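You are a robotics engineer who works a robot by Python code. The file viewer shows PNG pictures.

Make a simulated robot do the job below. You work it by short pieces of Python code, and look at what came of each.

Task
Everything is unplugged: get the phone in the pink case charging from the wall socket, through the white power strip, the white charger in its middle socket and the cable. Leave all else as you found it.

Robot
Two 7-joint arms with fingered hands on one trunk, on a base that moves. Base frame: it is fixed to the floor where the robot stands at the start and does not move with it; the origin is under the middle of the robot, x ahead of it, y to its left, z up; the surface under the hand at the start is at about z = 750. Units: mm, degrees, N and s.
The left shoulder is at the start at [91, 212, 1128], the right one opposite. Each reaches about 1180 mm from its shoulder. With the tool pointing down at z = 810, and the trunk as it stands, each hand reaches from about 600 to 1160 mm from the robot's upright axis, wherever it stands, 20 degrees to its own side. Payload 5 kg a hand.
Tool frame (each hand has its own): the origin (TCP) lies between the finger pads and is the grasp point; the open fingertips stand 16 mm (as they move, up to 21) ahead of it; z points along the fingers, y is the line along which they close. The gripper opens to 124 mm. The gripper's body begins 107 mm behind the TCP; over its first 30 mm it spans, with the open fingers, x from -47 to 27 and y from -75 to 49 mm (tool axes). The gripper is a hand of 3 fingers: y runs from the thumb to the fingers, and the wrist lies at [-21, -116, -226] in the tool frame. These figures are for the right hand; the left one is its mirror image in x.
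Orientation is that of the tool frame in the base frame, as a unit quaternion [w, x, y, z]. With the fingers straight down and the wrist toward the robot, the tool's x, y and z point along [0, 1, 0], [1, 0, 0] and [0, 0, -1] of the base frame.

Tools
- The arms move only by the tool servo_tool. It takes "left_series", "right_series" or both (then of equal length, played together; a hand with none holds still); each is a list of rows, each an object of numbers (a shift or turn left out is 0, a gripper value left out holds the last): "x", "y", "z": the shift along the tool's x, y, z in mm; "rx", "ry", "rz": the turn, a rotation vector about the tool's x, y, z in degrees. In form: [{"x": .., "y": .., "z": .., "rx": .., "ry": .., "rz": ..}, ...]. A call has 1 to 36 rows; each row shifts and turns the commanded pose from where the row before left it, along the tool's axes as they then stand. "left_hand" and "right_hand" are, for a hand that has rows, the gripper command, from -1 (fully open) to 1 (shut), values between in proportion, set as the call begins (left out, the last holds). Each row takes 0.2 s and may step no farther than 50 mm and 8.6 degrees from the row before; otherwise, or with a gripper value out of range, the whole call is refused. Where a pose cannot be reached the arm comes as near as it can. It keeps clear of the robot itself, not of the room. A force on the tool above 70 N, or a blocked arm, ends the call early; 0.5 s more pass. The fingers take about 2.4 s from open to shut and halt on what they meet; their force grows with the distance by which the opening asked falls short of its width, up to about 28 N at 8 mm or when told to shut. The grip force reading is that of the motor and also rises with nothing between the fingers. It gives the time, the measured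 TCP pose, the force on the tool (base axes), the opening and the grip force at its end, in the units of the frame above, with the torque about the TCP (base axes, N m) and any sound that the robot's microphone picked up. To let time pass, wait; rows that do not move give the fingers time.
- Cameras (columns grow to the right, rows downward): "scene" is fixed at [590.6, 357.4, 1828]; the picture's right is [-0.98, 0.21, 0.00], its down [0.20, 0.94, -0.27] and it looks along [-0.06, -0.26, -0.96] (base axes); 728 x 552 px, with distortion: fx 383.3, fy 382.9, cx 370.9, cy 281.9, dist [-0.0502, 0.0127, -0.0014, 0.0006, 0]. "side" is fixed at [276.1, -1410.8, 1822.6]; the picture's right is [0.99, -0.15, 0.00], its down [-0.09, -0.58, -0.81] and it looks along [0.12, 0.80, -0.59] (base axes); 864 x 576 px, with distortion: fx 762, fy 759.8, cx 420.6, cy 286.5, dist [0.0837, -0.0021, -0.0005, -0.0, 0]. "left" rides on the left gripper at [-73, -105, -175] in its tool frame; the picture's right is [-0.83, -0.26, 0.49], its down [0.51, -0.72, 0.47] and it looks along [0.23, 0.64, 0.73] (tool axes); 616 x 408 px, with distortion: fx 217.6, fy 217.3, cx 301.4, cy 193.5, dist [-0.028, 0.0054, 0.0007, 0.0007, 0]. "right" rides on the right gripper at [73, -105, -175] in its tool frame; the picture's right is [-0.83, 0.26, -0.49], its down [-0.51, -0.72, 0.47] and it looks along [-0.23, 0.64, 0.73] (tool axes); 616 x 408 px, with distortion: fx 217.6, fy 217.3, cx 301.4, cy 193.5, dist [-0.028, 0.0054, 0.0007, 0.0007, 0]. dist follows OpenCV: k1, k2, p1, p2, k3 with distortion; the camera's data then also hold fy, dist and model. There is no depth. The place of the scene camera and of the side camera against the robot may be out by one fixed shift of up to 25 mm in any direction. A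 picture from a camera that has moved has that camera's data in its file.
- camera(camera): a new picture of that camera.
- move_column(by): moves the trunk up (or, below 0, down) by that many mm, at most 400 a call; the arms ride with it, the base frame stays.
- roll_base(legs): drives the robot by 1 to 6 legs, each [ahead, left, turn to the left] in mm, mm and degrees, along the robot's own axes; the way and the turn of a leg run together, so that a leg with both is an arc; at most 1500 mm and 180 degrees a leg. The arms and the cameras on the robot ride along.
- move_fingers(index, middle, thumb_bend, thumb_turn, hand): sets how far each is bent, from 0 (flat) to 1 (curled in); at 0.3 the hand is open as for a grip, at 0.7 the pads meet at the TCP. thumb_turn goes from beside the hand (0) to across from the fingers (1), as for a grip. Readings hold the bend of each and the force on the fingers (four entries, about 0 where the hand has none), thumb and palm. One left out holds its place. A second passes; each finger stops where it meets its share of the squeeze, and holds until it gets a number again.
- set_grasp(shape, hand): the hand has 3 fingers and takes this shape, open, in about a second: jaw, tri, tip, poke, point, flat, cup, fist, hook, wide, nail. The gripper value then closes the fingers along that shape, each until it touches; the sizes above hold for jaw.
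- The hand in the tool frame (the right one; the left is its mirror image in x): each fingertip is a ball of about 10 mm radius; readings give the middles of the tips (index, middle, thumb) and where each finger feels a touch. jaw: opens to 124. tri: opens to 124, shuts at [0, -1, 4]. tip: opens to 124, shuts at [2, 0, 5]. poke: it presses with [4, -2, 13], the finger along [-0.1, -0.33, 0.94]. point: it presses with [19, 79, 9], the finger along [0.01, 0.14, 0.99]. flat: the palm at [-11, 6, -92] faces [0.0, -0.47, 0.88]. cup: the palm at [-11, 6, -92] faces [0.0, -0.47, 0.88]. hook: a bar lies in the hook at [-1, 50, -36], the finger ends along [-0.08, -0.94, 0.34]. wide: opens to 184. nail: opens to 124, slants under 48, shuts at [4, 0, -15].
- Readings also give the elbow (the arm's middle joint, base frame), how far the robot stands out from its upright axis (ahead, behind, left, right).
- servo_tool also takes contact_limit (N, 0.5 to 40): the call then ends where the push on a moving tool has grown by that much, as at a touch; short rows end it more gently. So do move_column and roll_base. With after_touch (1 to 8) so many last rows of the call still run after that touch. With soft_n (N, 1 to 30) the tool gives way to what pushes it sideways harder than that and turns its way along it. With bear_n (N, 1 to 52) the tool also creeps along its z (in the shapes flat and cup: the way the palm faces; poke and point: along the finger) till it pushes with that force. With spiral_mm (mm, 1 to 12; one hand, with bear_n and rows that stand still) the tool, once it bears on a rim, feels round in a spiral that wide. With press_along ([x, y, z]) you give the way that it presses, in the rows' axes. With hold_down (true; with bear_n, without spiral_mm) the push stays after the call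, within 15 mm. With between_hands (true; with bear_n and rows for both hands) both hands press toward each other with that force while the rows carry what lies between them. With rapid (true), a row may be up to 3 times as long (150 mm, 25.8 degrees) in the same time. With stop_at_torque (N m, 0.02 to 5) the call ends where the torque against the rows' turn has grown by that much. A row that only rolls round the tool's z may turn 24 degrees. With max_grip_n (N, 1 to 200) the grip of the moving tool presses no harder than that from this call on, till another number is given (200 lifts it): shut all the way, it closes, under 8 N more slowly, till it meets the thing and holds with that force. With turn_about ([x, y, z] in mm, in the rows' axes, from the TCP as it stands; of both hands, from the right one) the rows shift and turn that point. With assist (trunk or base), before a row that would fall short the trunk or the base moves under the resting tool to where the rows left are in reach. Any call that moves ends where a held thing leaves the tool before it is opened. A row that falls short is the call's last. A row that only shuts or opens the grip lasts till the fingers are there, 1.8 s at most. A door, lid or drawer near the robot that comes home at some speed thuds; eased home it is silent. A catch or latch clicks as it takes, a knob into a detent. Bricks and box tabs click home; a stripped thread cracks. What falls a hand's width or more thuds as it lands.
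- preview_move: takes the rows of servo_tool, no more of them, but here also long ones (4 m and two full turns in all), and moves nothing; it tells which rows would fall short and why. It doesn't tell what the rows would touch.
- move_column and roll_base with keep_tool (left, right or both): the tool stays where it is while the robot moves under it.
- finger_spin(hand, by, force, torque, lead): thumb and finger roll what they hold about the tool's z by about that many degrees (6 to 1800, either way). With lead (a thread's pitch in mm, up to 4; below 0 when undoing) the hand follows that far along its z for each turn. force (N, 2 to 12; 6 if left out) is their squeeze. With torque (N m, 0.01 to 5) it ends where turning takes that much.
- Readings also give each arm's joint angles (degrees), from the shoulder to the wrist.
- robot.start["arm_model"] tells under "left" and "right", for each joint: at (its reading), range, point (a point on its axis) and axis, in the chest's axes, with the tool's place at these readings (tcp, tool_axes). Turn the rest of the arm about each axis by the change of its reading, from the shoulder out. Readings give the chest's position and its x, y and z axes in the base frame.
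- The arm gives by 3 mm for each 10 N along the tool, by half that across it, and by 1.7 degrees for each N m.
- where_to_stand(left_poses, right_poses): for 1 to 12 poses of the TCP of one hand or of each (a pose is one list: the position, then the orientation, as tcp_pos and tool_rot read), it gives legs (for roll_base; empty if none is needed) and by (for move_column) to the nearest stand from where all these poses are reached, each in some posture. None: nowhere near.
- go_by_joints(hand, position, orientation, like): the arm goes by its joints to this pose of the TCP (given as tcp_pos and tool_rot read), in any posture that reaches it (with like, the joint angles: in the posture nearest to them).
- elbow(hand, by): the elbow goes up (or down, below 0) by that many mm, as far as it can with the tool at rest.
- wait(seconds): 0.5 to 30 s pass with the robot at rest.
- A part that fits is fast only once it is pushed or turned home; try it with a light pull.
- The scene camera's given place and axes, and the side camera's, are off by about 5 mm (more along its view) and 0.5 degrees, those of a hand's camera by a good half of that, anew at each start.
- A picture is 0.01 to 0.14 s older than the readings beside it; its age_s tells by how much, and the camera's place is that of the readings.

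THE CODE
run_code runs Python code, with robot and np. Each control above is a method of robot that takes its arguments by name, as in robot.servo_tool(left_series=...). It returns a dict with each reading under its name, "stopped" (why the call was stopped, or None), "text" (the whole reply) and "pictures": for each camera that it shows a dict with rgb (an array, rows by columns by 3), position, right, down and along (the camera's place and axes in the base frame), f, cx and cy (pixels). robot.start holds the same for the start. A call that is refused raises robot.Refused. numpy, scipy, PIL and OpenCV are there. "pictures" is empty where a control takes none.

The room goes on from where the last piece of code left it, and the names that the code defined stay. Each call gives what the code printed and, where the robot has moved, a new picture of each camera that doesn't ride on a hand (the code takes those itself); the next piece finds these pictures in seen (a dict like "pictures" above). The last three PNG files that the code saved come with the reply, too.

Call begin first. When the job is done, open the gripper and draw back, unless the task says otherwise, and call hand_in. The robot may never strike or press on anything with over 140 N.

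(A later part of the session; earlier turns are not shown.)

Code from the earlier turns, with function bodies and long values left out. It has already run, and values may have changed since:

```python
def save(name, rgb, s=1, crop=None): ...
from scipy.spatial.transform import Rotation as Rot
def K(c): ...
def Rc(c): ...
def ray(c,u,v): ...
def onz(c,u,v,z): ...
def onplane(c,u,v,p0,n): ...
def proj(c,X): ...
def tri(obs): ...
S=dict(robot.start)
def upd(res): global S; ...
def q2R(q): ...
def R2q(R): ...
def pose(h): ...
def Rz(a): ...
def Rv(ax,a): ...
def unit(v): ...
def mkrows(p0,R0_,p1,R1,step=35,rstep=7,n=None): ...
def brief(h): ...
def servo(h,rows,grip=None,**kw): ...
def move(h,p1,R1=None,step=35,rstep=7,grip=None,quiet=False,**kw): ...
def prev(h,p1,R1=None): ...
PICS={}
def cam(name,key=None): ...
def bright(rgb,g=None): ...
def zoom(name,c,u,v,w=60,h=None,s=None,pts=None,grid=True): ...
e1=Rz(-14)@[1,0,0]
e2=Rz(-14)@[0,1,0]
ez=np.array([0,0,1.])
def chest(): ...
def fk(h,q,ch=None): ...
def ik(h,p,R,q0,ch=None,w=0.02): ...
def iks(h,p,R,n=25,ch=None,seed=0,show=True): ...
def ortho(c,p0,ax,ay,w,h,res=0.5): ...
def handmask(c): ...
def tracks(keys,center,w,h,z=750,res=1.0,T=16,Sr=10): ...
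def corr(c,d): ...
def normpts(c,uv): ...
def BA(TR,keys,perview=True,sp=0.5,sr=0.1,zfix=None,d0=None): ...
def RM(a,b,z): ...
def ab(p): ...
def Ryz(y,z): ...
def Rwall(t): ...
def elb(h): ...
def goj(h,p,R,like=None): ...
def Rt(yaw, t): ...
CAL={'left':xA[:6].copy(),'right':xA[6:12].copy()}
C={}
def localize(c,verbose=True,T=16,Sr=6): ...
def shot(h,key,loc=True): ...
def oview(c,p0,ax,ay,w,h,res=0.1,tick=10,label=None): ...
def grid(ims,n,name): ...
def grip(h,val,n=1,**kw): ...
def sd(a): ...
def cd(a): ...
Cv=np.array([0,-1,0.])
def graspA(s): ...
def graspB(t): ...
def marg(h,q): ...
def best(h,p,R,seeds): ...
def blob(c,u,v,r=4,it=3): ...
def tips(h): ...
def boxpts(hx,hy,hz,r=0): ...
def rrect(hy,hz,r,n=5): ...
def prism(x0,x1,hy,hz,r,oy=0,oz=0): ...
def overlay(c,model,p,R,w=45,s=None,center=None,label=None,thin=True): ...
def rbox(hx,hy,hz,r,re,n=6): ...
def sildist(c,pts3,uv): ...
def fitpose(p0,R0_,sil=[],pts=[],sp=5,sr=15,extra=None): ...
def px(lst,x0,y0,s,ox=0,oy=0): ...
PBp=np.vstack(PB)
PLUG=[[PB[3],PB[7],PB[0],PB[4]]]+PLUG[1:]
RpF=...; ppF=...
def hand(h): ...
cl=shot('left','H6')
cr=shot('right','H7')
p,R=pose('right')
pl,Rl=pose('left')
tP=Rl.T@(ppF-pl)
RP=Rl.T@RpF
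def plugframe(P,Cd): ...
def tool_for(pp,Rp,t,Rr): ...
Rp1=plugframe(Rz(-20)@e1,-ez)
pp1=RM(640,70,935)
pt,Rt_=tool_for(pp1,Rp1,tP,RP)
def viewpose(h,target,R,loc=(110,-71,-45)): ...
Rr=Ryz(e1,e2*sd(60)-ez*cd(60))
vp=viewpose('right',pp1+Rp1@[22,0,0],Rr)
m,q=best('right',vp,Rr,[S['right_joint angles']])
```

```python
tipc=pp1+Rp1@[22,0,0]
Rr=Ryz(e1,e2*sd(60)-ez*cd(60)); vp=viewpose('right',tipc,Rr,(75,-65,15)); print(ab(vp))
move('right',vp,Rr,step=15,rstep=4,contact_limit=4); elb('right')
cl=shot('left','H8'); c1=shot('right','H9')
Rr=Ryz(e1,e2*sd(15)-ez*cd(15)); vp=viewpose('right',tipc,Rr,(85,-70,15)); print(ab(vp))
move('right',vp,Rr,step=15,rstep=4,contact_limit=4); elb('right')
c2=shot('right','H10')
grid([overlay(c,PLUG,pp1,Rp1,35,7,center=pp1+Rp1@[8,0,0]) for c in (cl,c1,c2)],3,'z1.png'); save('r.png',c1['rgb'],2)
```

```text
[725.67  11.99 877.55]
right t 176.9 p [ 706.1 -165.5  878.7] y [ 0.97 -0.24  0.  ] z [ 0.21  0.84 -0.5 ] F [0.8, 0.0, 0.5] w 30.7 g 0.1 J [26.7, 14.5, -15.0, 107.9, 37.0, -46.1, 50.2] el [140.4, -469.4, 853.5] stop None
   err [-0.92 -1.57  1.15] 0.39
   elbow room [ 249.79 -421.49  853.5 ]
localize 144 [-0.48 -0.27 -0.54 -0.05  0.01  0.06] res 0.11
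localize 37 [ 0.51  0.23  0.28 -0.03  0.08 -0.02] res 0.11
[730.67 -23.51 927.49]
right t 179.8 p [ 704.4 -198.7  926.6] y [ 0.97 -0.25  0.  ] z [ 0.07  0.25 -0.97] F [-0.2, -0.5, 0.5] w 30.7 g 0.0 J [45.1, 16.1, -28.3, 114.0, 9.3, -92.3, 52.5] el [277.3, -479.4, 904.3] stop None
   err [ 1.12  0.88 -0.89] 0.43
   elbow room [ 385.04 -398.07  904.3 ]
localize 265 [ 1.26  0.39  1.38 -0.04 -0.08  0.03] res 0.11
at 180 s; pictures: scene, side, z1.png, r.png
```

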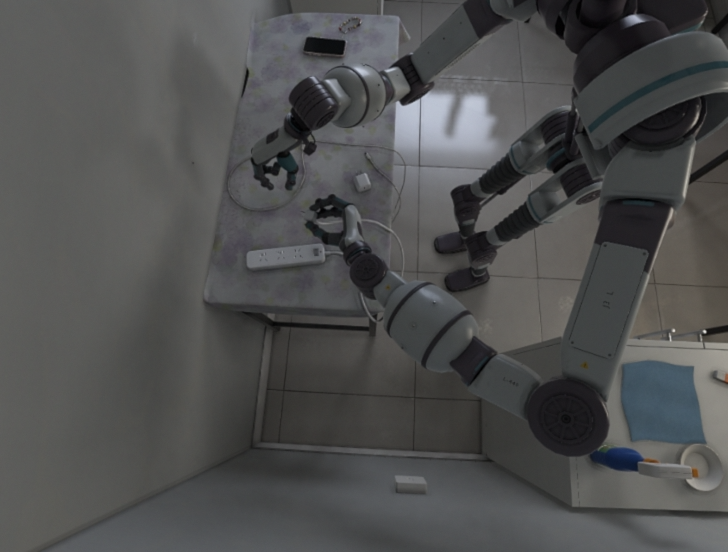

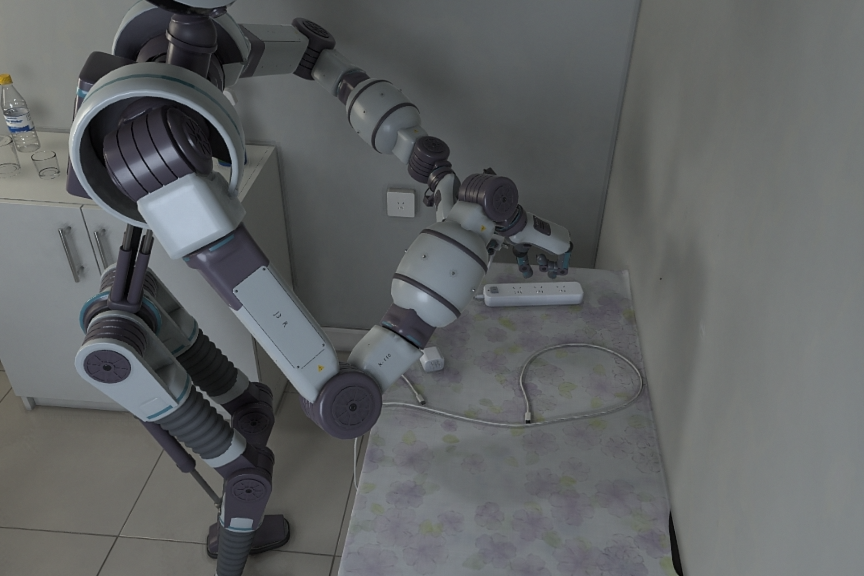

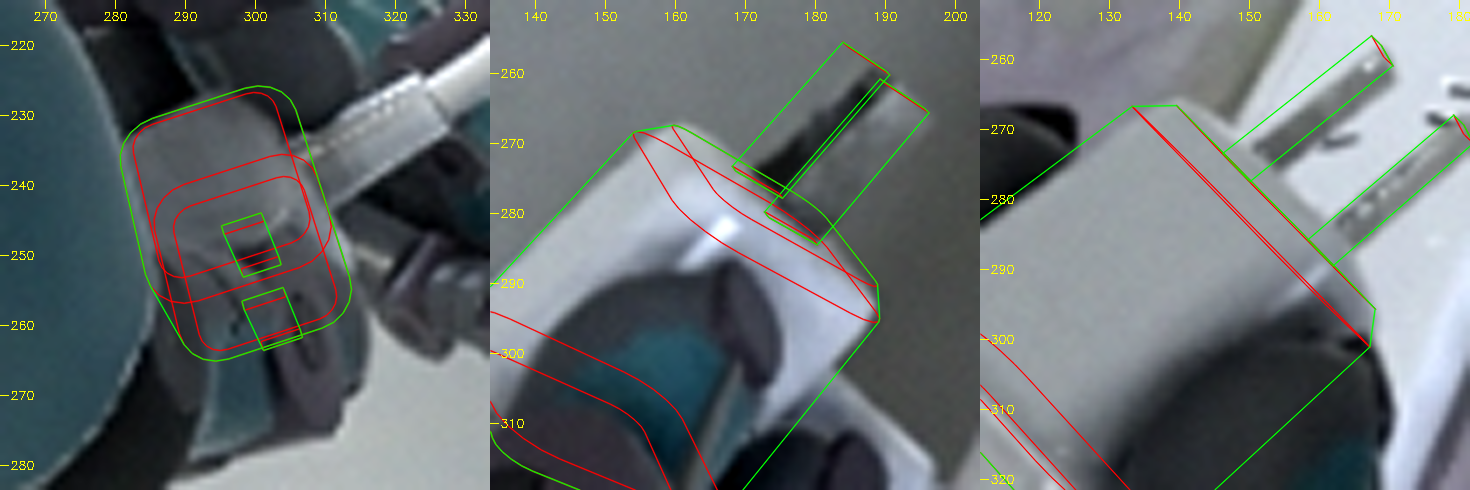

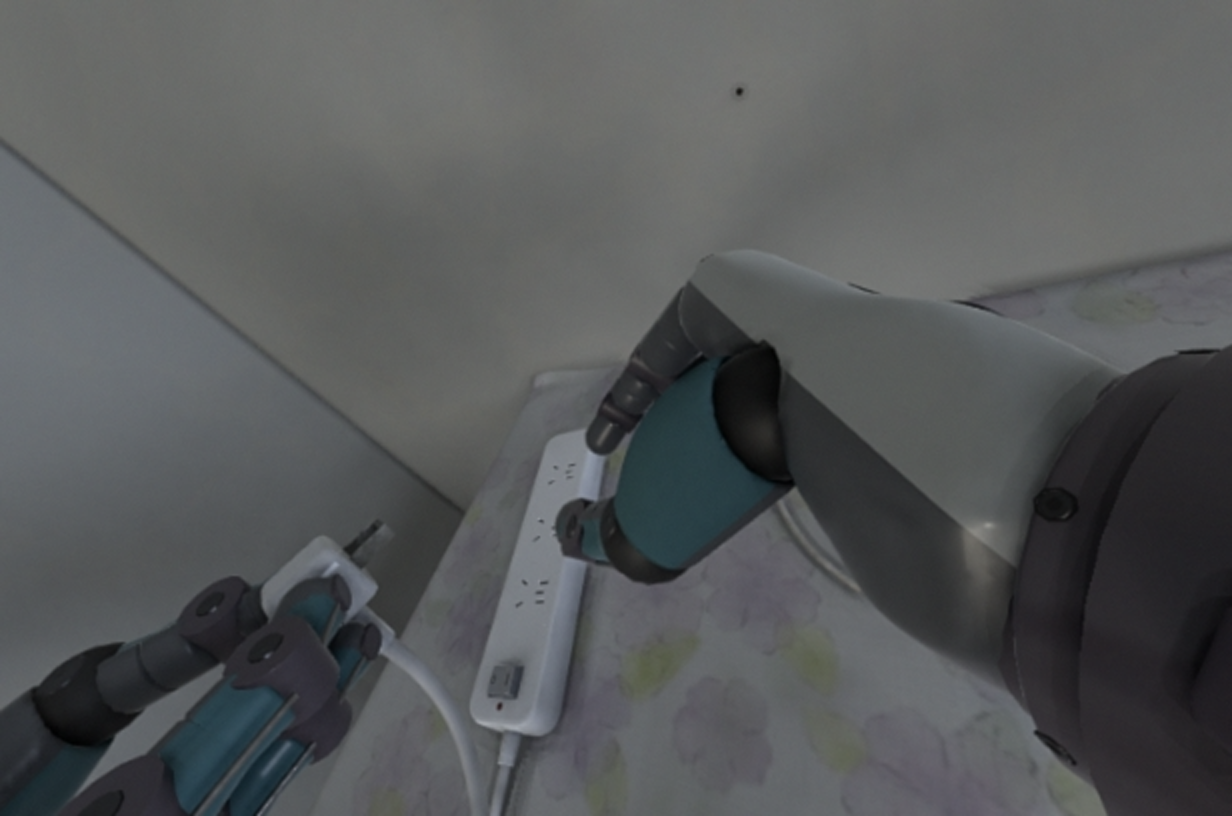

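```python
CT={}
for h in('left','right'):
    ks=[k for k in PICS if PICS[k]['hand']==h]
    ts=[];rs=[]
    for k in ks:
        c=corr(PICS[k],CAL[h]); ts.append(c['R'].T@(c['position']-c['tcp'])); rs.append(c['R'].T@Rc(c))
    CT[h]=(np.mean(ts,0),Rot.from_matrix(rs).mean().as_matrix()); print(h,CT[h][0],np.std(ts,0),len(ks))
def toolof(c):
    t,Rr=CT[c['hand']]; R=Rc(c)@Rr.T; return c['position']-R@t,R
def inframe(c,p,R):
    c2=dict(c); c2['position']=R.T@(c['position']-p); c2['right'],c2['down'],c2['along']=(R.T@Rc(c)).T; return c2
V=[inframe(c,*toolof(cl)) for c in (cl,c1,c2)]
Rr=Ryz(e1,e2*sd(55)-ez*cd(55))
Rp2=plugframe(Rz(-70)@e1,-ez); pp2=RM(625,85,940)
move('right',viewpose('right',pp2+Rp2@[22,0,0],Rr,(75,-70,25)),Rr,step=15,rstep=4,contact_limit=4)
move('left',*tool_for(pp2,Rp2,tP,RP),step=15,rstep=4,contact_limit=4); hand('left')
cl2=shot('left','H11'); c3=shot('right','H12')
V+=[inframe(c,*toolof(cl2)) for c in (cl2,c3)]
ims=[]
for c in (V[3],V[1],V[2],V[4]): ims.append(overlay(c,[],tP,RP,30,10,center=tP+RP@[14,0,0]))
grid(ims,2,'z1.png')
print([np.round(proj(c,tP+RP@[14,0,0])).astype(int)-30 for c in (V[3],V[1],V[2],V[4])])
```

```text
left [ -75.16 -103.76 -173.15] [1.06 0.77 0.87] 18
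right [  67.8  -105.29 -173.4 ] [1.   1.22 0.86] 20
right t 182.5 p [ 681.1 -169.5  895. ] y [ 0.97 -0.24 -0.01] z [ 0.19  0.8  -0.57] F [-0.5, 0.9, 0.5] w 30.7 g 0.1 J [25.6, 14.9, -14.8, 113.7, 31.5, -53.5, 53.2] el [132.4, -475.5, 856.5] stop None
   err [-0.76 -0.35  2.1 ] 0.59
left t 185.7 p [624.2 -58.  938.6] y [-0.99 -0.1  -0.  ] z [ 0.1  -0.94 -0.34] F [-0.9, 0.1, -0.6] w 19.0 g 27.8 J [89.9, 47.7, -94.3, 84.4, -24.6, 78.6, -5.7] el [374.6, 392.9, 1189.4] stop None
   err [-0.85  1.55 -0.61] 0.38
left {'width': 19.0, 'gripper_force': 27.8, 'finger forces': [10.5, 21.7, 0.0, 0.1, 26.5, 0.0], 'fingertips': [[-11.7, 13.4, 4.4], [11.9, 21.1, 4.7], [-0.7, -19.8, 2.5]], 'touch': [[-6.6, 11.9, 3.4], [11.1, 13.5, 4.1], [1.0, -12.1, 2.7]], 'ft_force': [-0.9, 0.1, -0.6], 'moment': [0.0, 0.06, 0.03]}
localize 134 [ 0.31 -0.21 -0.88 -0.01 -0.03  0.21] res 0.11
localize 52 [ 0.55 -0.11 -0.03 -0.07  0.02 -0.12] res 0.13
[array([270, 221]), array([144, 249]), array([124, 252]), array([138, 252])]
at 186 s; pictures: scene, side, z1.png
```

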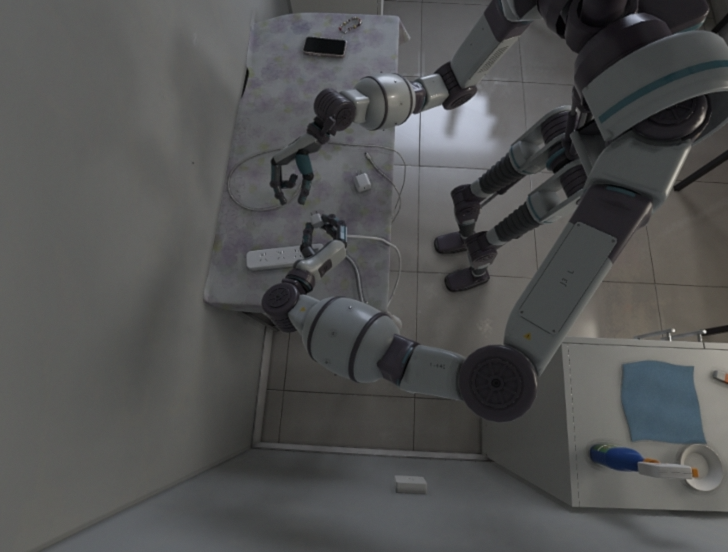

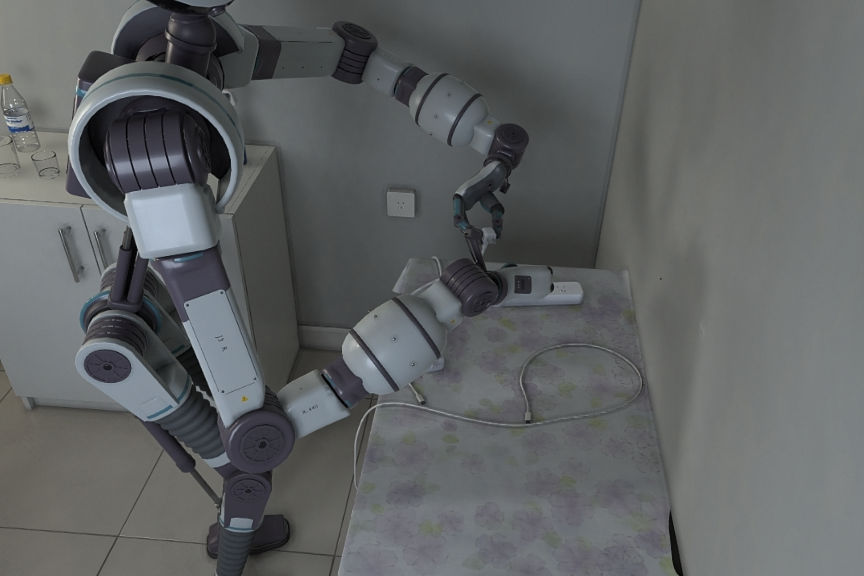

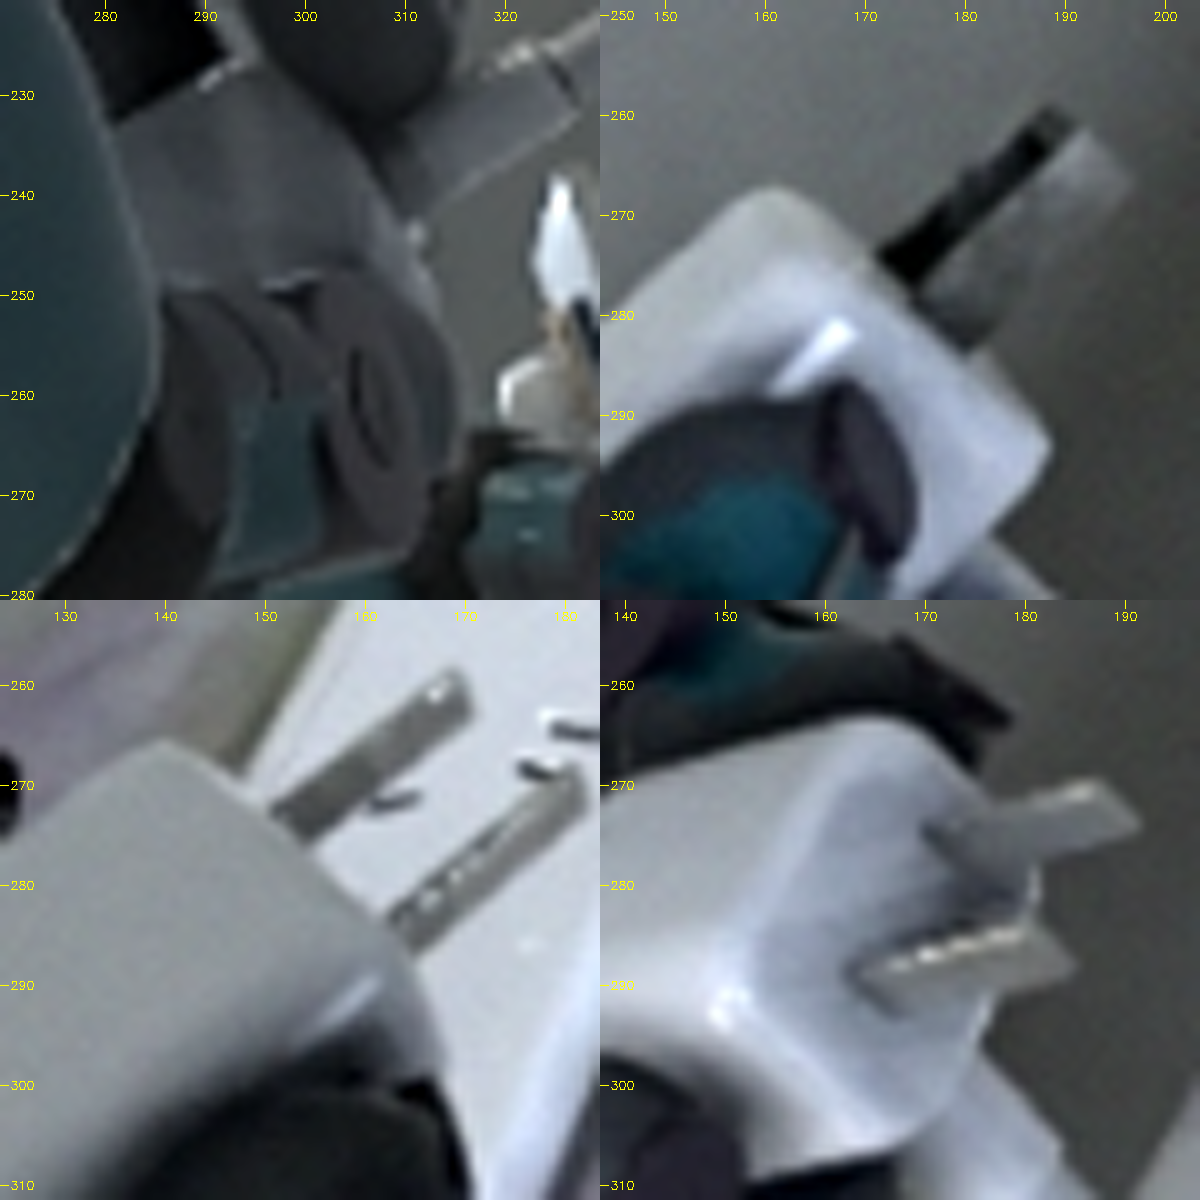

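```python
grip('left',1.0,3,max_grip_n=18); hand('left')
ims=[]
for i in range(3):
    c=shot('right','H13'); cl3=shot('left','H14')
    ims.append(overlay(inframe(c,*toolof(cl3)),[],tP,RP,36,6,center=tP+RP@[10,0,0]))
    ims.append(overlay(inframe(cl3,*toolof(cl3)),[],tP,RP,36,6,center=tP))
    upd(robot.wait(seconds=4)); hand('left')
grid([ims[i] for i in (0,2,4,1,3,5)],3,'z1.png')
```

```text
left {'width': 20.2, 'gripper_force': 18.3, 'finger forces': [6.0, 14.9, 0.1, 0.0, 17.1, 0.0], 'fingertips': [[-11.7, 13.4, 4.4], [11.9, 21.1, 4.7], [-0.7, -19.8, 2.5]], 'touch': [[-6.6, 12.1, 2.9], [10.5, 14.4, 2.9], [0.9, -12.9, 2.9]], 'ft_force': [-0.3, 0.6, 0.3], 'moment': [-0.07, 0.07, 0.0]}
localize 51 [ 0.53 -0.2  -0.09 -0.08  0.01 -0.12] res 0.11
localize 138 [ 0.16 -0.63 -1.72 -0.02 -0.03  0.21] res 0.11
left {'width': 19.7, 'gripper_force': 18.4, 'finger forces': [5.4, 14.6, 0.0, 0.1, 16.5, 0.1], 'fingertips': [[-12.9, 15.1, 3.6], [11.9, 21.1, 4.7], [-1.3, -20.0, 3.0]], 'touch': [[-7.5, 12.4, 4.2], [11.4, 13.9, 3.7], [-0.1, -11.9, 3.0]], 'ft_force': [-1.0, 0.2, -0.9], 'moment': [-0.03, 0.04, 0.03]}
localize 49 [ 0.56 -0.18 -0.07 -0.08  0.   -0.12] res 0.11
localize 136 [ 0.18 -0.65 -1.71 -0.03 -0.03  0.22] res 0.14
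left {'width': 19.7, 'gripper_force': 17.8, 'finger forces': [5.5, 14.6, 0.0, 0.0, 16.4, 0.0], 'fingertips': [[-12.9, 15.1, 3.6], [11.9, 21.1, 4.7], [-1.3, -20.0, 3.0]], 'touch': [[-7.7, 11.9, 4.0], [11.4, 14.3, 3.8], [-0.2, -12.2, 2.7]], 'ft_force': [-0.2, -0.2, -0.1], 'moment': [-0.01, 0.05, 0.05]}
localize 49 [ 0.45 -0.2  -0.11 -0.07  0.02 -0.13] res 0.11
localize 136 [ 0.15 -0.63 -1.82 -0.03 -0.04  0.21] res 0.11
left {'width': 19.7, 'gripper_force': 17.5, 'finger forces': [5.5, 14.9, 0.0, 0.0, 16.7, 0.1], 'fingertips': [[-12.9, 15.1, 3.6], [11.9, 21.1, 4.7], [-1.3, -20.0, 3.0]], 'touch': [[-7.4, 11.7, 4.1], [11.1, 14.3, 3.7], [0.7, -12.0, 3.1]], 'ft_force': [-0.4, -0.4, -0.7], 'moment': [-0.06, 0.07, 0.04]}
at 199 s; pictures: scene, side, z1.png
```

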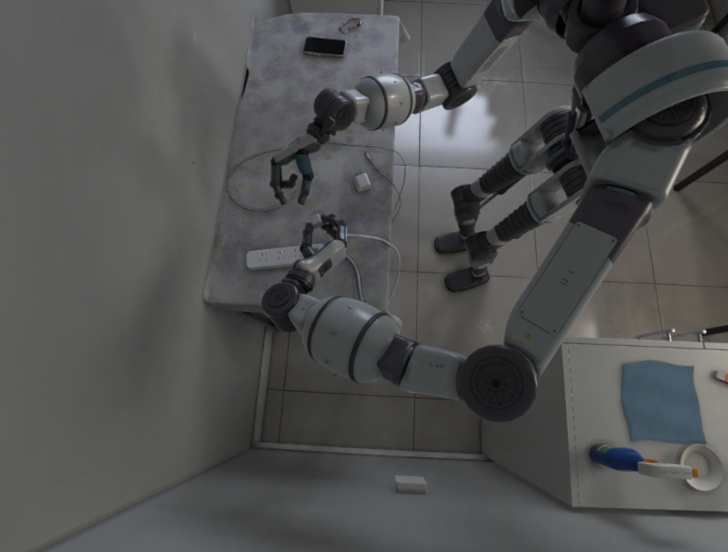

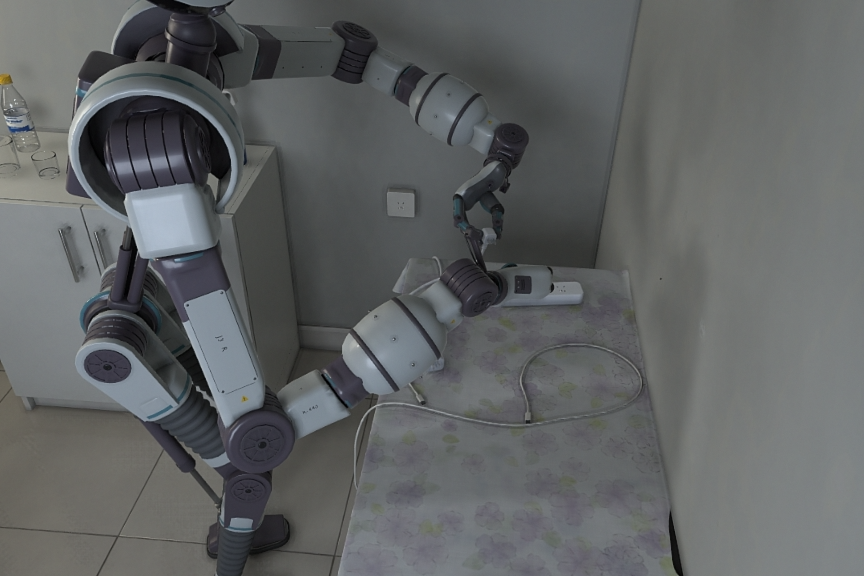

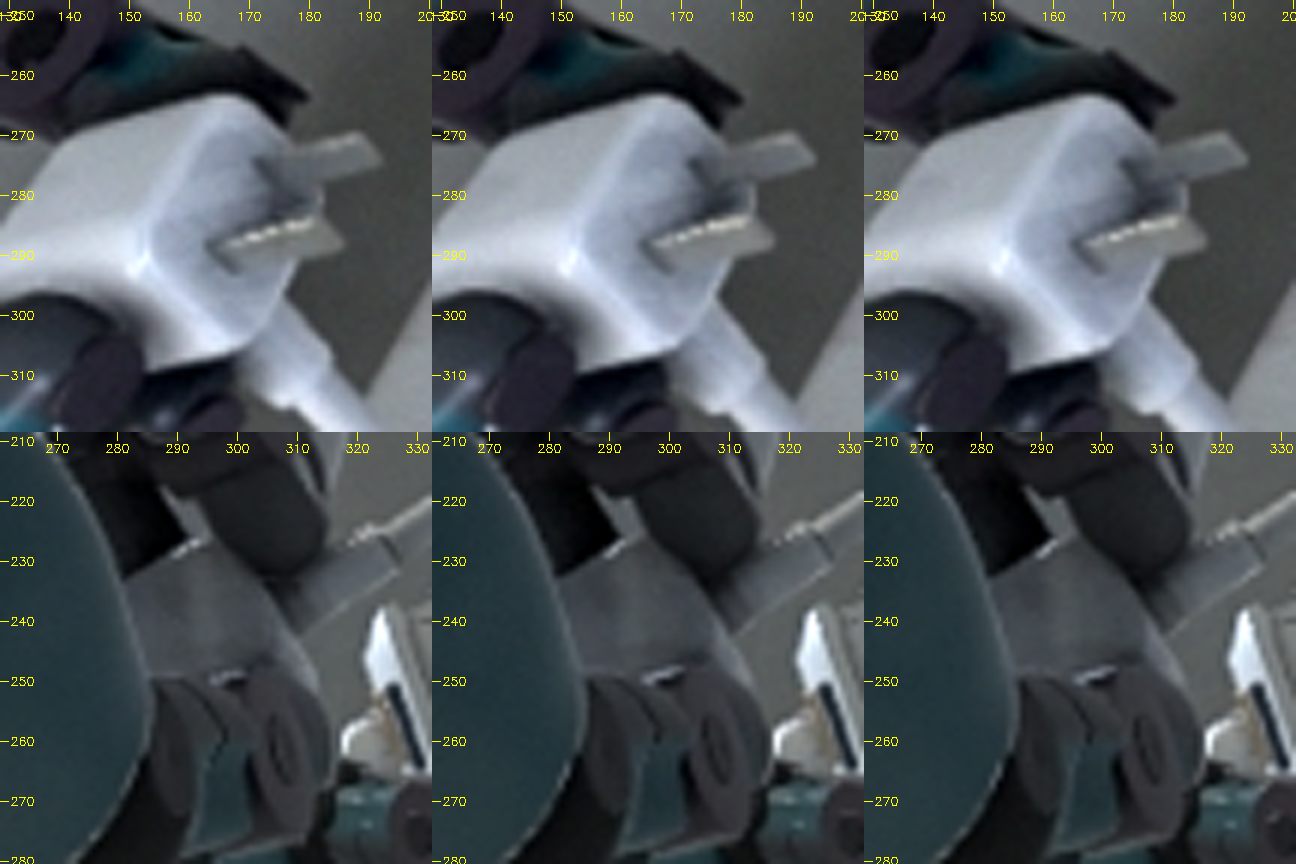

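```python
V=[inframe(C['H14'],*toolof(C['H14'])),inframe(C['H13'],*toolof(C['H14']))]
tipc=pp2+Rp2@[22,0,0]
Rr=Ryz(e1,e2*sd(5)-ez*cd(5)); move('right',viewpose('right',tipc,Rr,(95,-65,15)),Rr,step=15,rstep=4,contact_limit=4)
c=shot('right','H15'); cl3=shot('left','H16'); V.append(inframe(c,*toolof(cl3)))
Rr=Ryz(e1,e2*sd(60)-ez*cd(60)); 
move('right',viewpose('right',pp1+Rp1@[22,0,0],Rr,(75,-65,15)),Rr,step=15,rstep=4,contact_limit=4)
Rp3=plugframe(Rz(-35)@e1,-ez)
move('left',*tool_for(pp1,Rp3,tP,RP),step=15,rstep=4,contact_limit=4); hand('left')
c=shot('right','H17'); cl3=shot('left','H18'); V.append(inframe(c,*toolof(cl3))); V.append(inframe(cl3,*toolof(cl3)))
ims=[]
for c in (V[4],V[1],V[2],V[3]): ims.append(overlay(c,[],tP,RP,30,10,center=tP+RP@[14,0,0]))
grid(ims,2,'z1.png')
ORG=[np.round(proj(c,tP+RP@[14,0,0])).astype(int)-30 for c in (V[4],V[1],V[2],V[3])]; print(ORG)
```

```text
right t 202.2 p [ 669.8 -199.6  946.1] y [ 0.97 -0.25  0.  ] z [ 0.02  0.08 -1.  ] F [0.1, -0.1, -0.3] w 30.7 g 0.1 J [48.0, 16.2, -33.7, 117.5, 4.5, -103.7, 51.4] el [294.4, -471.8, 917.8] stop None
   err [ 0.64 -0.17 -0.56] 0.49
localize 347 [-0.13  0.07 -0.97 -0.02  0.   -0.07] res 0.1
localize 139 [ 0.1  -0.6  -1.71 -0.01 -0.01  0.21] res 0.13
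right t 206.1 p [ 708.3 -163.9  876.9] y [ 0.97 -0.23 -0.  ] z [ 0.2   0.84 -0.5 ] F [1.3, -0.3, 0.3] w 30.7 g 0.1 J [26.9, 14.4, -15.2, 107.6, 36.8, -46.5, 50.1] el [142.0, -470.1, 855.1] stop None
   err [ 1.28  0.03 -0.65] 0.63
left t 208.3 p [631.2 -81.  935. ] y [-0.76 -0.65  0.  ] z [ 0.61 -0.71 -0.34] F [-0.4, -0.5, -0.5] w 20.1 g 17.3 J [84.7, 58.5, -93.1, 106.2, -20.4, 34.8, 1.1] el [301.8, 449.2, 1191.5] stop None
   err [ 0.14 -0.49  0.79] 0.36
left {'width': 20.1, 'gripper_force': 17.3, 'finger forces': [4.2, 12.9, 0.1, 0.1, 15.5, 0.0], 'fingertips': [[-12.2, 13.2, 3.8], [12.6, 20.6, 4.4], [-0.2, -19.6, 2.7]], 'touch': [[-7.6, 11.2, 4.2], [10.8, 14.2, 4.5], [1.5, -11.8, 3.3]], 'ft_force': [-0.4, -0.5, -0.5], 'moment': [0.02, 0.04, -0.02]}
localize 38 [ 0.38  0.11  0.25 -0.01  0.08 -0.02] res 0.13
localize 157 [ 0.33  0.3  -1.43 -0.08  0.04  0.18] res 0.09
[array([270, 221]), array([139, 253]), array([110, 231]), array([144, 250])]
at 208 s; pictures: scene, side, z1.png
```

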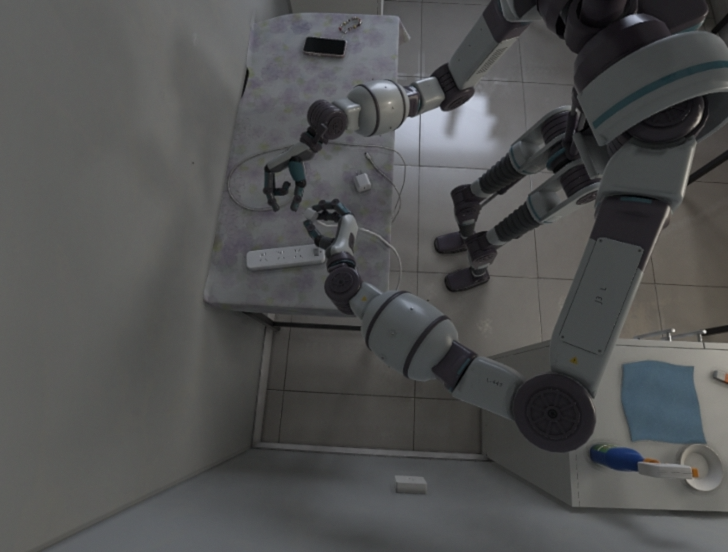

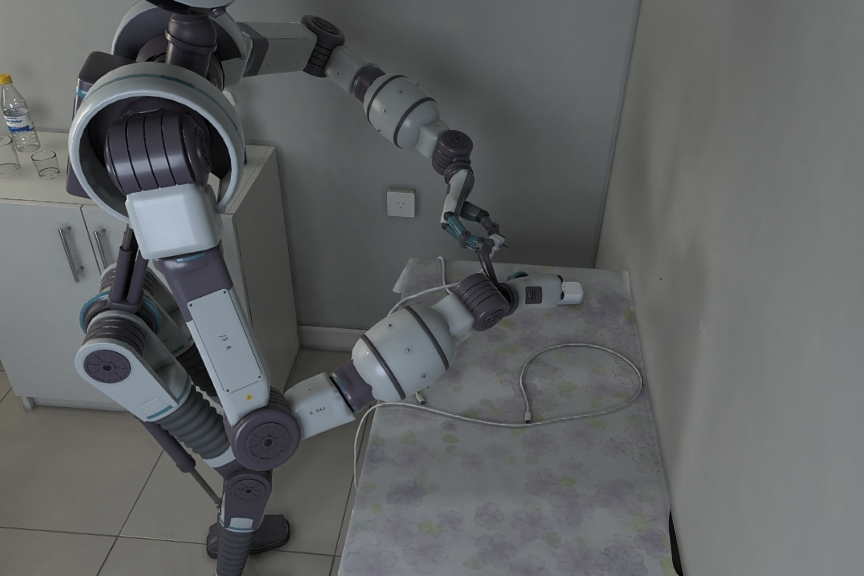

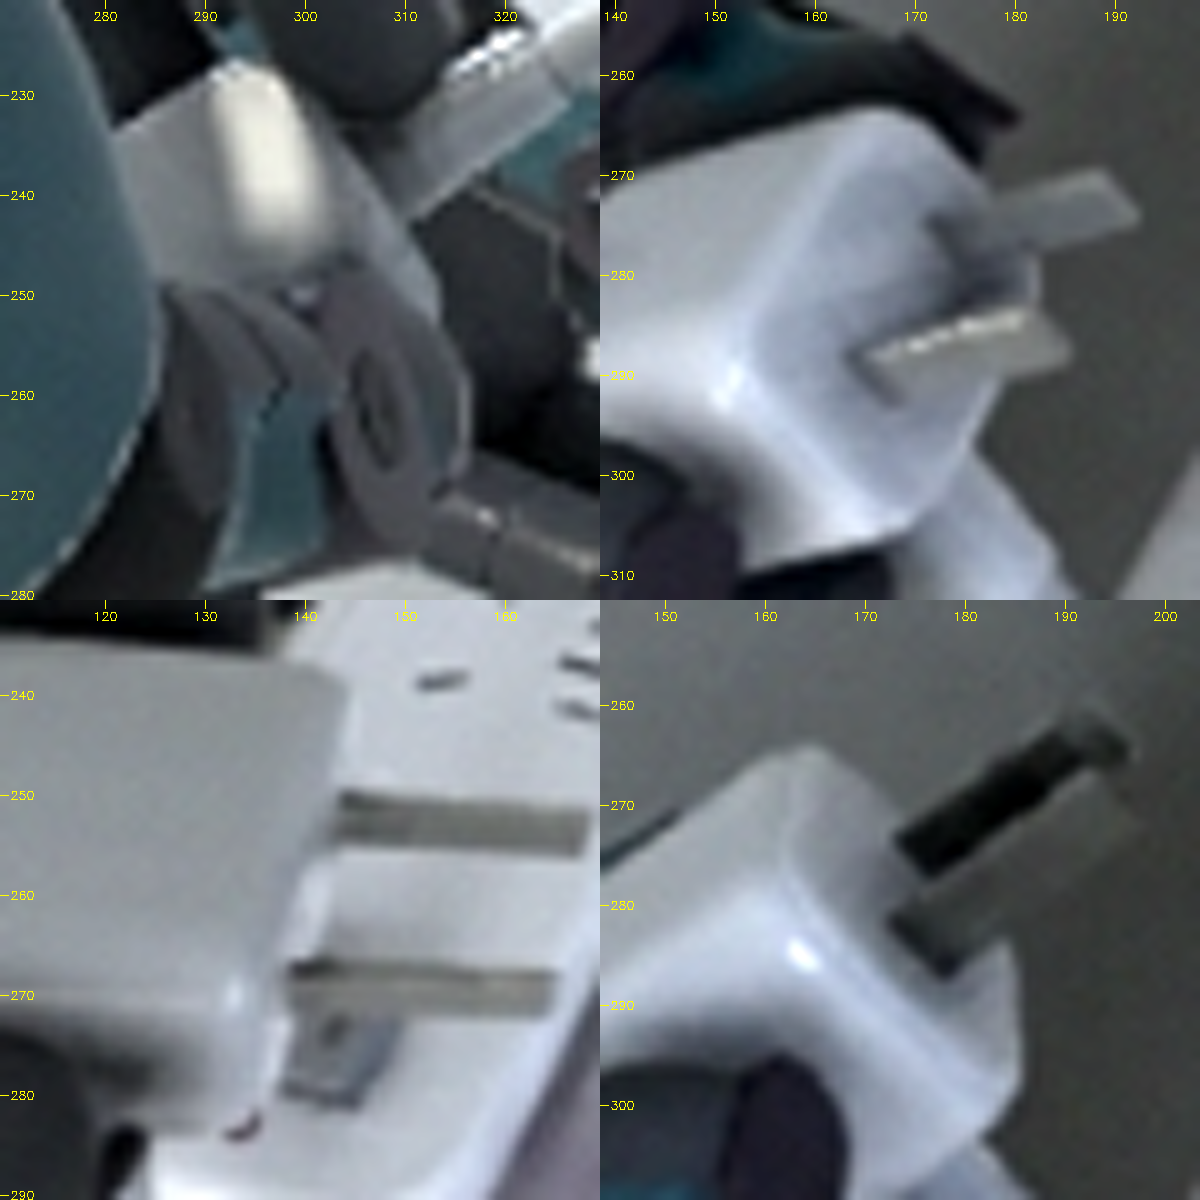

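```python
PINF=np.vstack(prism(13,29,3.2,.75,.1,0,-6.35)); PINN=np.vstack(prism(13,29,3.2,.75,.1,0,6.35))
f1=lambda l:px(l,139,253,10,600,0); f2=lambda l:px(l,110,231,10,0,600); f3=lambda l:px(l,144,250,10,600,600); f0=lambda l:px(l,270,221,10,0,0)
sil=[(V[1],PINF,f1([(1050,179),(1090,170),(1122,190),(1120,229),(1050,248)])),
     (V[1],PINN,f1([(900,333),(1000,308),(1055,326),(1050,366),(1005,380)])),
     (V[2],PINF,f2([(360,792),(460,800),(575,811),(587,835),(570,857),(460,851),(350,845)])),
     (V[2],PINN,f2([(310,958),(430,963),(545,969),(556,994),(540,1017),(430,1016)])),
     (V[3],PINF,f3([(910,828),(1000,765),(1075,712),(1115,725)])),
     (V[3],PINN,f3([(915,952),(965,965)])),
     (V[1],PBp,f1([(620,178),(720,145),(830,112),(900,112),(950,150),(800,562),(880,540)])),
     (V[2],PBp,f2([(100,643),(250,655),(335,678),(190,1133)])),
     (V[3],PBp,f3([(700,808),(760,762),(815,744),(1020,1070),(950,1160)])),
     (V[4],PBp,f0([(130,122),(200,78),(245,62),(330,130),(400,210),(438,280)]))]
pts=[(V[1],[29,-3.2,-5.6],f1((1142,218))),(V[1],[29,-3.2,7.1],f1((1075,356))),(V[1],[13,3.2,6.35],f1((845,352))),(V[1],[13,-3.2,7.1],f1((895,405))),(V[3],[13,-3.2,7.1],f3((945,980)))]
tP2,RP2=fitpose(tP,RP,sil,pts)
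grid([overlay(c,PLUG,tP2,RP2,30,10,center=tP+RP@[14,0,0]) for c in (V[4],V[1],V[2],V[3])],2,'z1.png')
print(tP2,RP2,'tip',tP2+RP2@[29,0,0]); print((np.array(S['left_fingertips'])-tP2)@RP2)
```

```text
fit d [0.87 0.66 0.6 ] rot [-10.86   3.86  -6.63] sd [0.32 0.26 0.15 0.99 0.75 0.91] rms 1.42
[ 4.86 -0.39  9.09] [[ 0.23  0.95  0.2 ]
 [-0.06 -0.19  0.98]
 [ 0.97 -0.23  0.01]] tip [11.41 -2.03 37.29]
[[ -9.77 -17.66   9.83]
 [ -4.     4.41  22.07]
 [ -6.27   0.37 -19.9 ]]
at 208 s; pictures: z1.png
```

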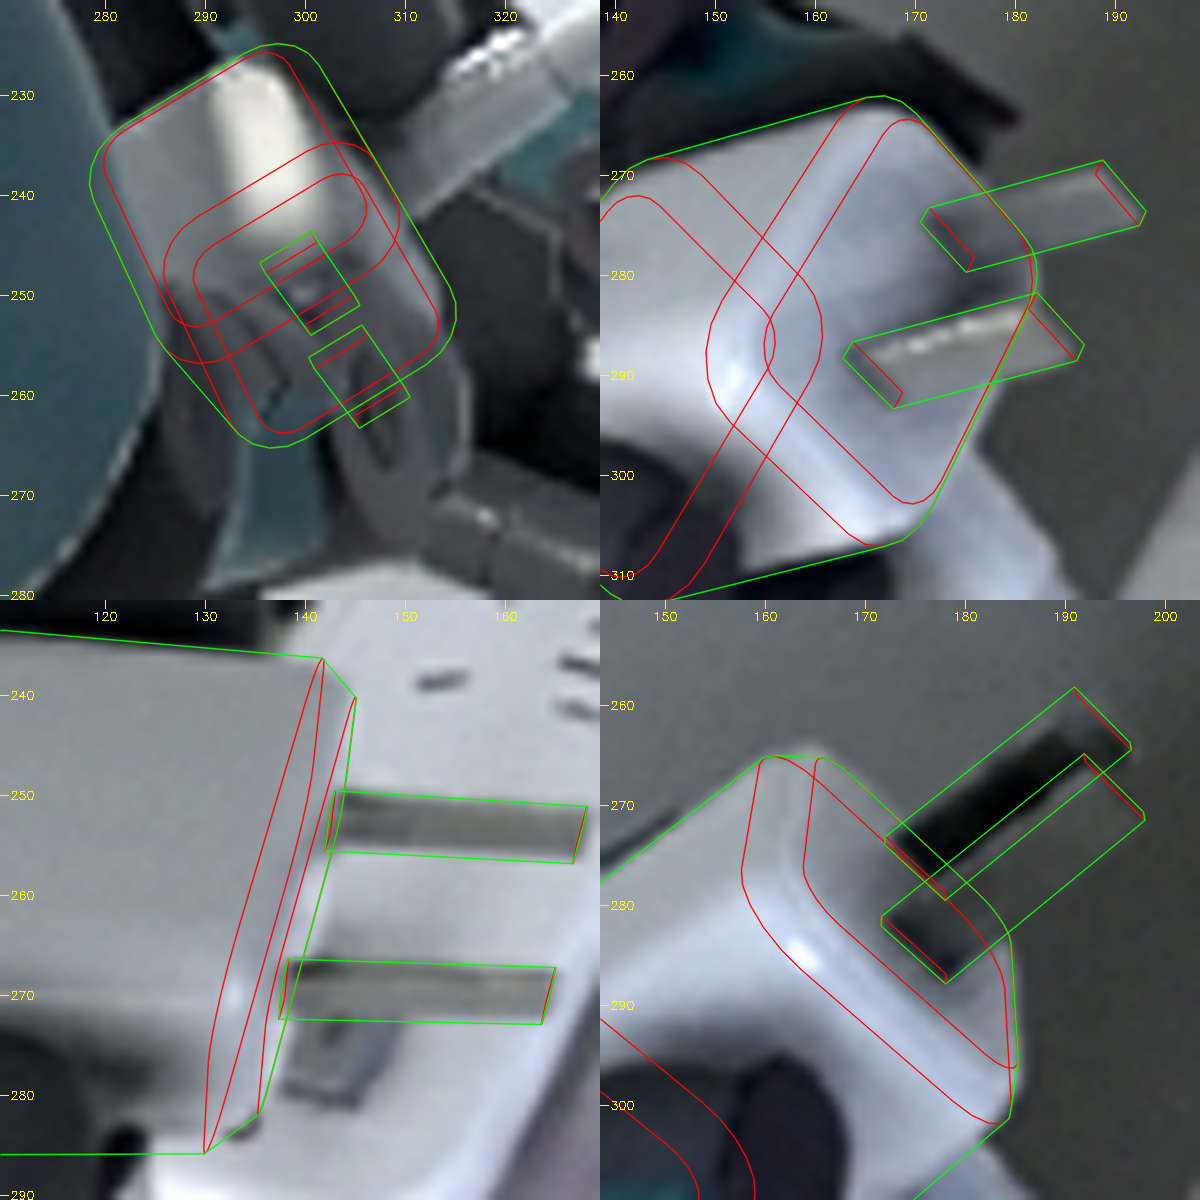

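```python
for hw,ht in [(3.2,.75),(2.9,.65),(2.7,.6)]:
    PF=np.vstack(prism(13,29,hw,ht,.1,0,-6.35)); PN=np.vstack(prism(13,29,hw,ht,.1,0,6.35))
    sil2=[(c,PF if M is PINF else PN,uv) for c,M,uv in sil[:6]]
    pts2=[(c,[m[0],np.sign(m[1])*hw,m[2]],uv) for c,m,uv in pts]
    t_,R_=fitpose(tP,RP,sil2,pts2); print(hw,'tip',t_+R_@[29,0,0])
    if hw==2.9: tP3,RP3=t_,R_
PLUG=[PLUG[0],prism(13,29,2.9,.65,.1,0,6.35),prism(13,29,2.9,.65,.1,0,-6.35),[np.array([[-3.5+r*cd(a),y,r*sd(a)] for a in range(0,360,20)]) for y,r in((-13,5.5),(-33,4.5))]]
grid([overlay(c,PLUG,tP3,RP3,30,10,center=tP+RP@[14,0,0]) for c in (V[4],V[1],V[2],V[3])],2,'z1.png')
```

```text
fit d [0.89 0.67 0.21] rot [-10.66   3.03  -7.31] sd [0.59 0.38 0.18 1.23 1.03 1.6 ] rms 1.1
3.2 tip [11.14 -1.98 37.4 ]
fit d [0.84 0.13 0.05] rot [-11.34   2.89  -6.37] sd [0.5  0.35 0.18 0.96 0.96 1.37] rms 0.82
2.9 tip [11.08 -2.09 37.42]
fit d [ 0.84 -0.02  0.04] rot [-11.62   3.01  -6.17] sd [0.52 0.37 0.19 0.98 0.95 1.38] rms 0.83
2.7 tip [11.03 -2.16 37.45]
at 208 s; pictures: z1.png
```

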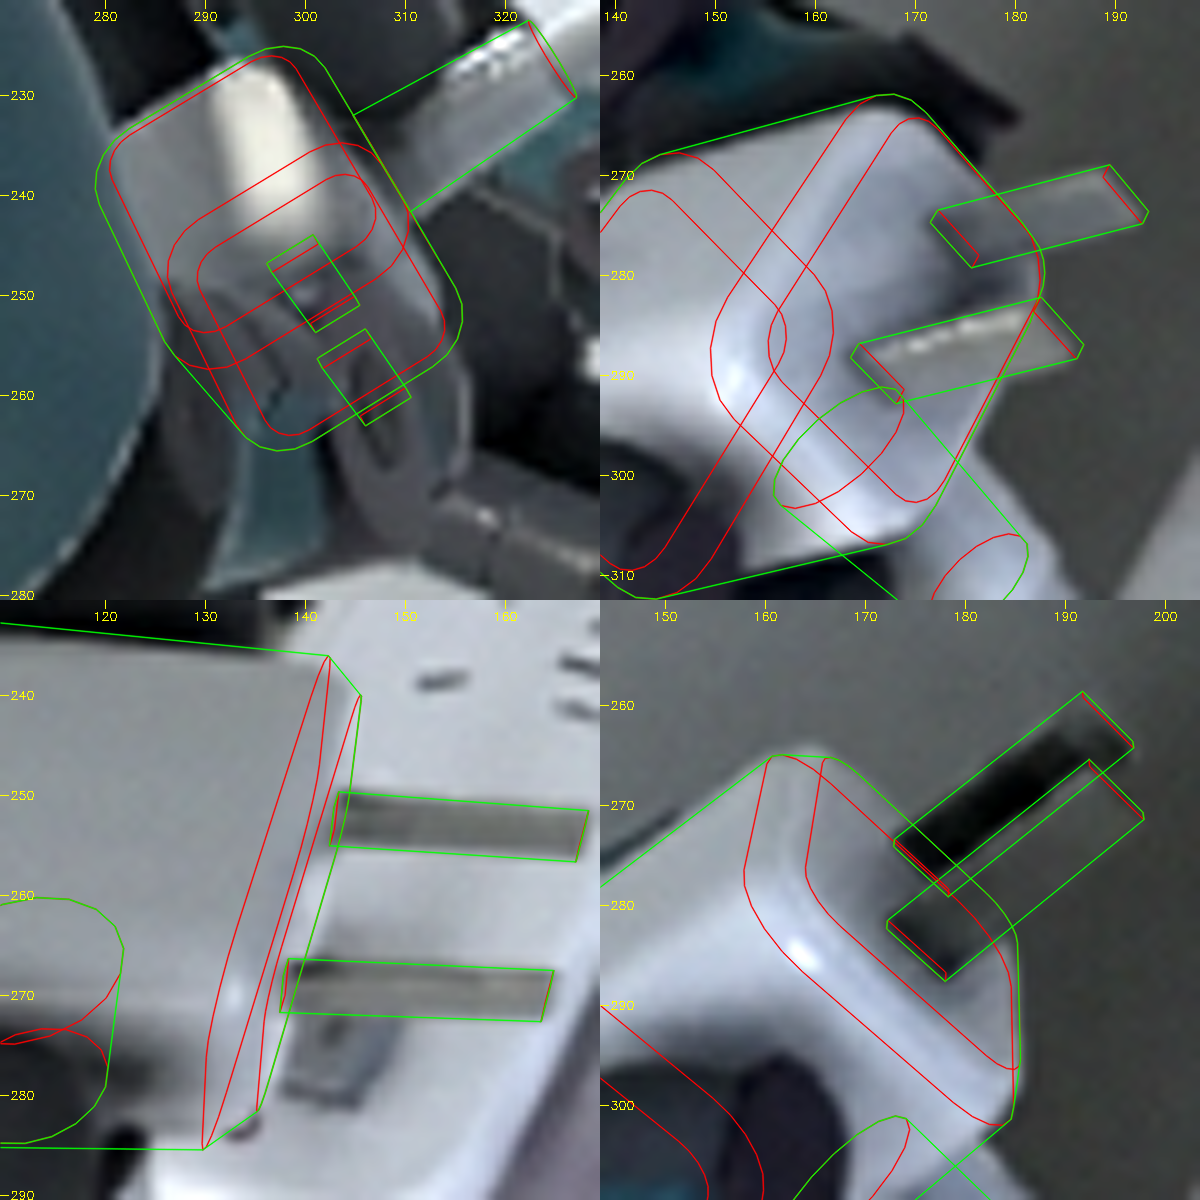

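```python
tP,RP=tP3,RP3; PLUGREF=C['H18']
move('right',RM(720,-150,920),Rt(-14,0),quiet=True)
def plugto(pp,yaw,**kw):
    Rp=plugframe(Rz(yaw)@e1,-ez); return move('left',*tool_for(pp,Rp,tP,RP),**kw)
for pp,yw in [(RM(600,180,930),0),(RM(540,330,900),35),(RM(470,480,820),70),(RM(400,620,700),88.8)]:
    Rp=plugframe(Rz(yw)@e1,-ez); m,q=best('left',*tool_for(pp,Rp,tP,RP),[S['left_joint angles'],[30,60,-45,100,-30,-50,50]]); print(m,q,ab(fk('left',q)[2][[3,5]]).round(0).tolist())
plugto(RM(600,180,930),0,step=15,rstep=4); elb('left')
plugto(RM(540,330,900),35,step=15,rstep=4); elb('left'); hand('left')
```

```text
20.326162651364683 [ 63.75  72.01 -78.98 123.67 -46.89  -3.77  16.18] [[52.0, 537.0, 1186.0], [380.0, 287.0, 1024.0]]
15.775159789351733 [ 33.17  76.11 -55.52 128.22 -37.64 -35.44  10.74] [[-27.0, 531.0, 1176.0], [299.0, 292.0, 994.0]]
25.155122958329187 [ 26.4   70.93 -53.19 118.84 -35.45 -62.92  19.74] [[-34.0, 514.0, 1132.0], [294.0, 310.0, 914.0]]
46.94649138258954 [ 23.5   64.94 -52.11  97.05 -36.17 -64.52  33.22] [[-34.0, 492.0, 1085.0], [289.0, 403.0, 794.0]]
left t 213.0 p [616.2  32.9 927.3] y [-0.27 -0.94 -0.2 ] z [ 0.95 -0.22 -0.23] F [0.7, 0.2, -0.8] w 20.5 g 17.9 J [57.3, 71.7, -71.8, 123.8, -19.9, -3.0, -12.1] el [170.9, 506.0, 1173.4] stop None
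   err [ 0.23  1.08 -0.55] 0.47
   elbow room [  43.41  532.31 1173.4 ]
left t 215.7 p [593.9 184.3 898.3] y [ 0.32 -0.93 -0.2 ] z [ 0.9   0.36 -0.23] F [-0.4, 0.0, -0.2] w 19.4 g 17.6 J [23.5, 74.2, -44.6, 128.3, -36.0, -33.4, 6.9] el [83.2, 517.5, 1157.5] stop None
   err [-0.57 -1.56  0.45] 0.21
   elbow room [ -44.47  522.26 1157.5 ]
left {'width': 19.4, 'gripper_force': 17.6, 'finger forces': [6.0, 12.7, 0.1, 0.0, 15.2, 0.0], 'fingertips': [[-12.2, 13.8, 5.0], [11.8, 20.4, 4.5], [-1.2, -19.7, 3.4]], 'touch': [[-9.3, 10.8, 4.7], [10.5, 13.7, 4.3], [1.1, -12.0, 2.8]], 'ft_force': [-0.4, 0.0, -0.2], 'moment': [-0.04, 0.04, 0.01]}
at 216 s; pictures: scene, side
```

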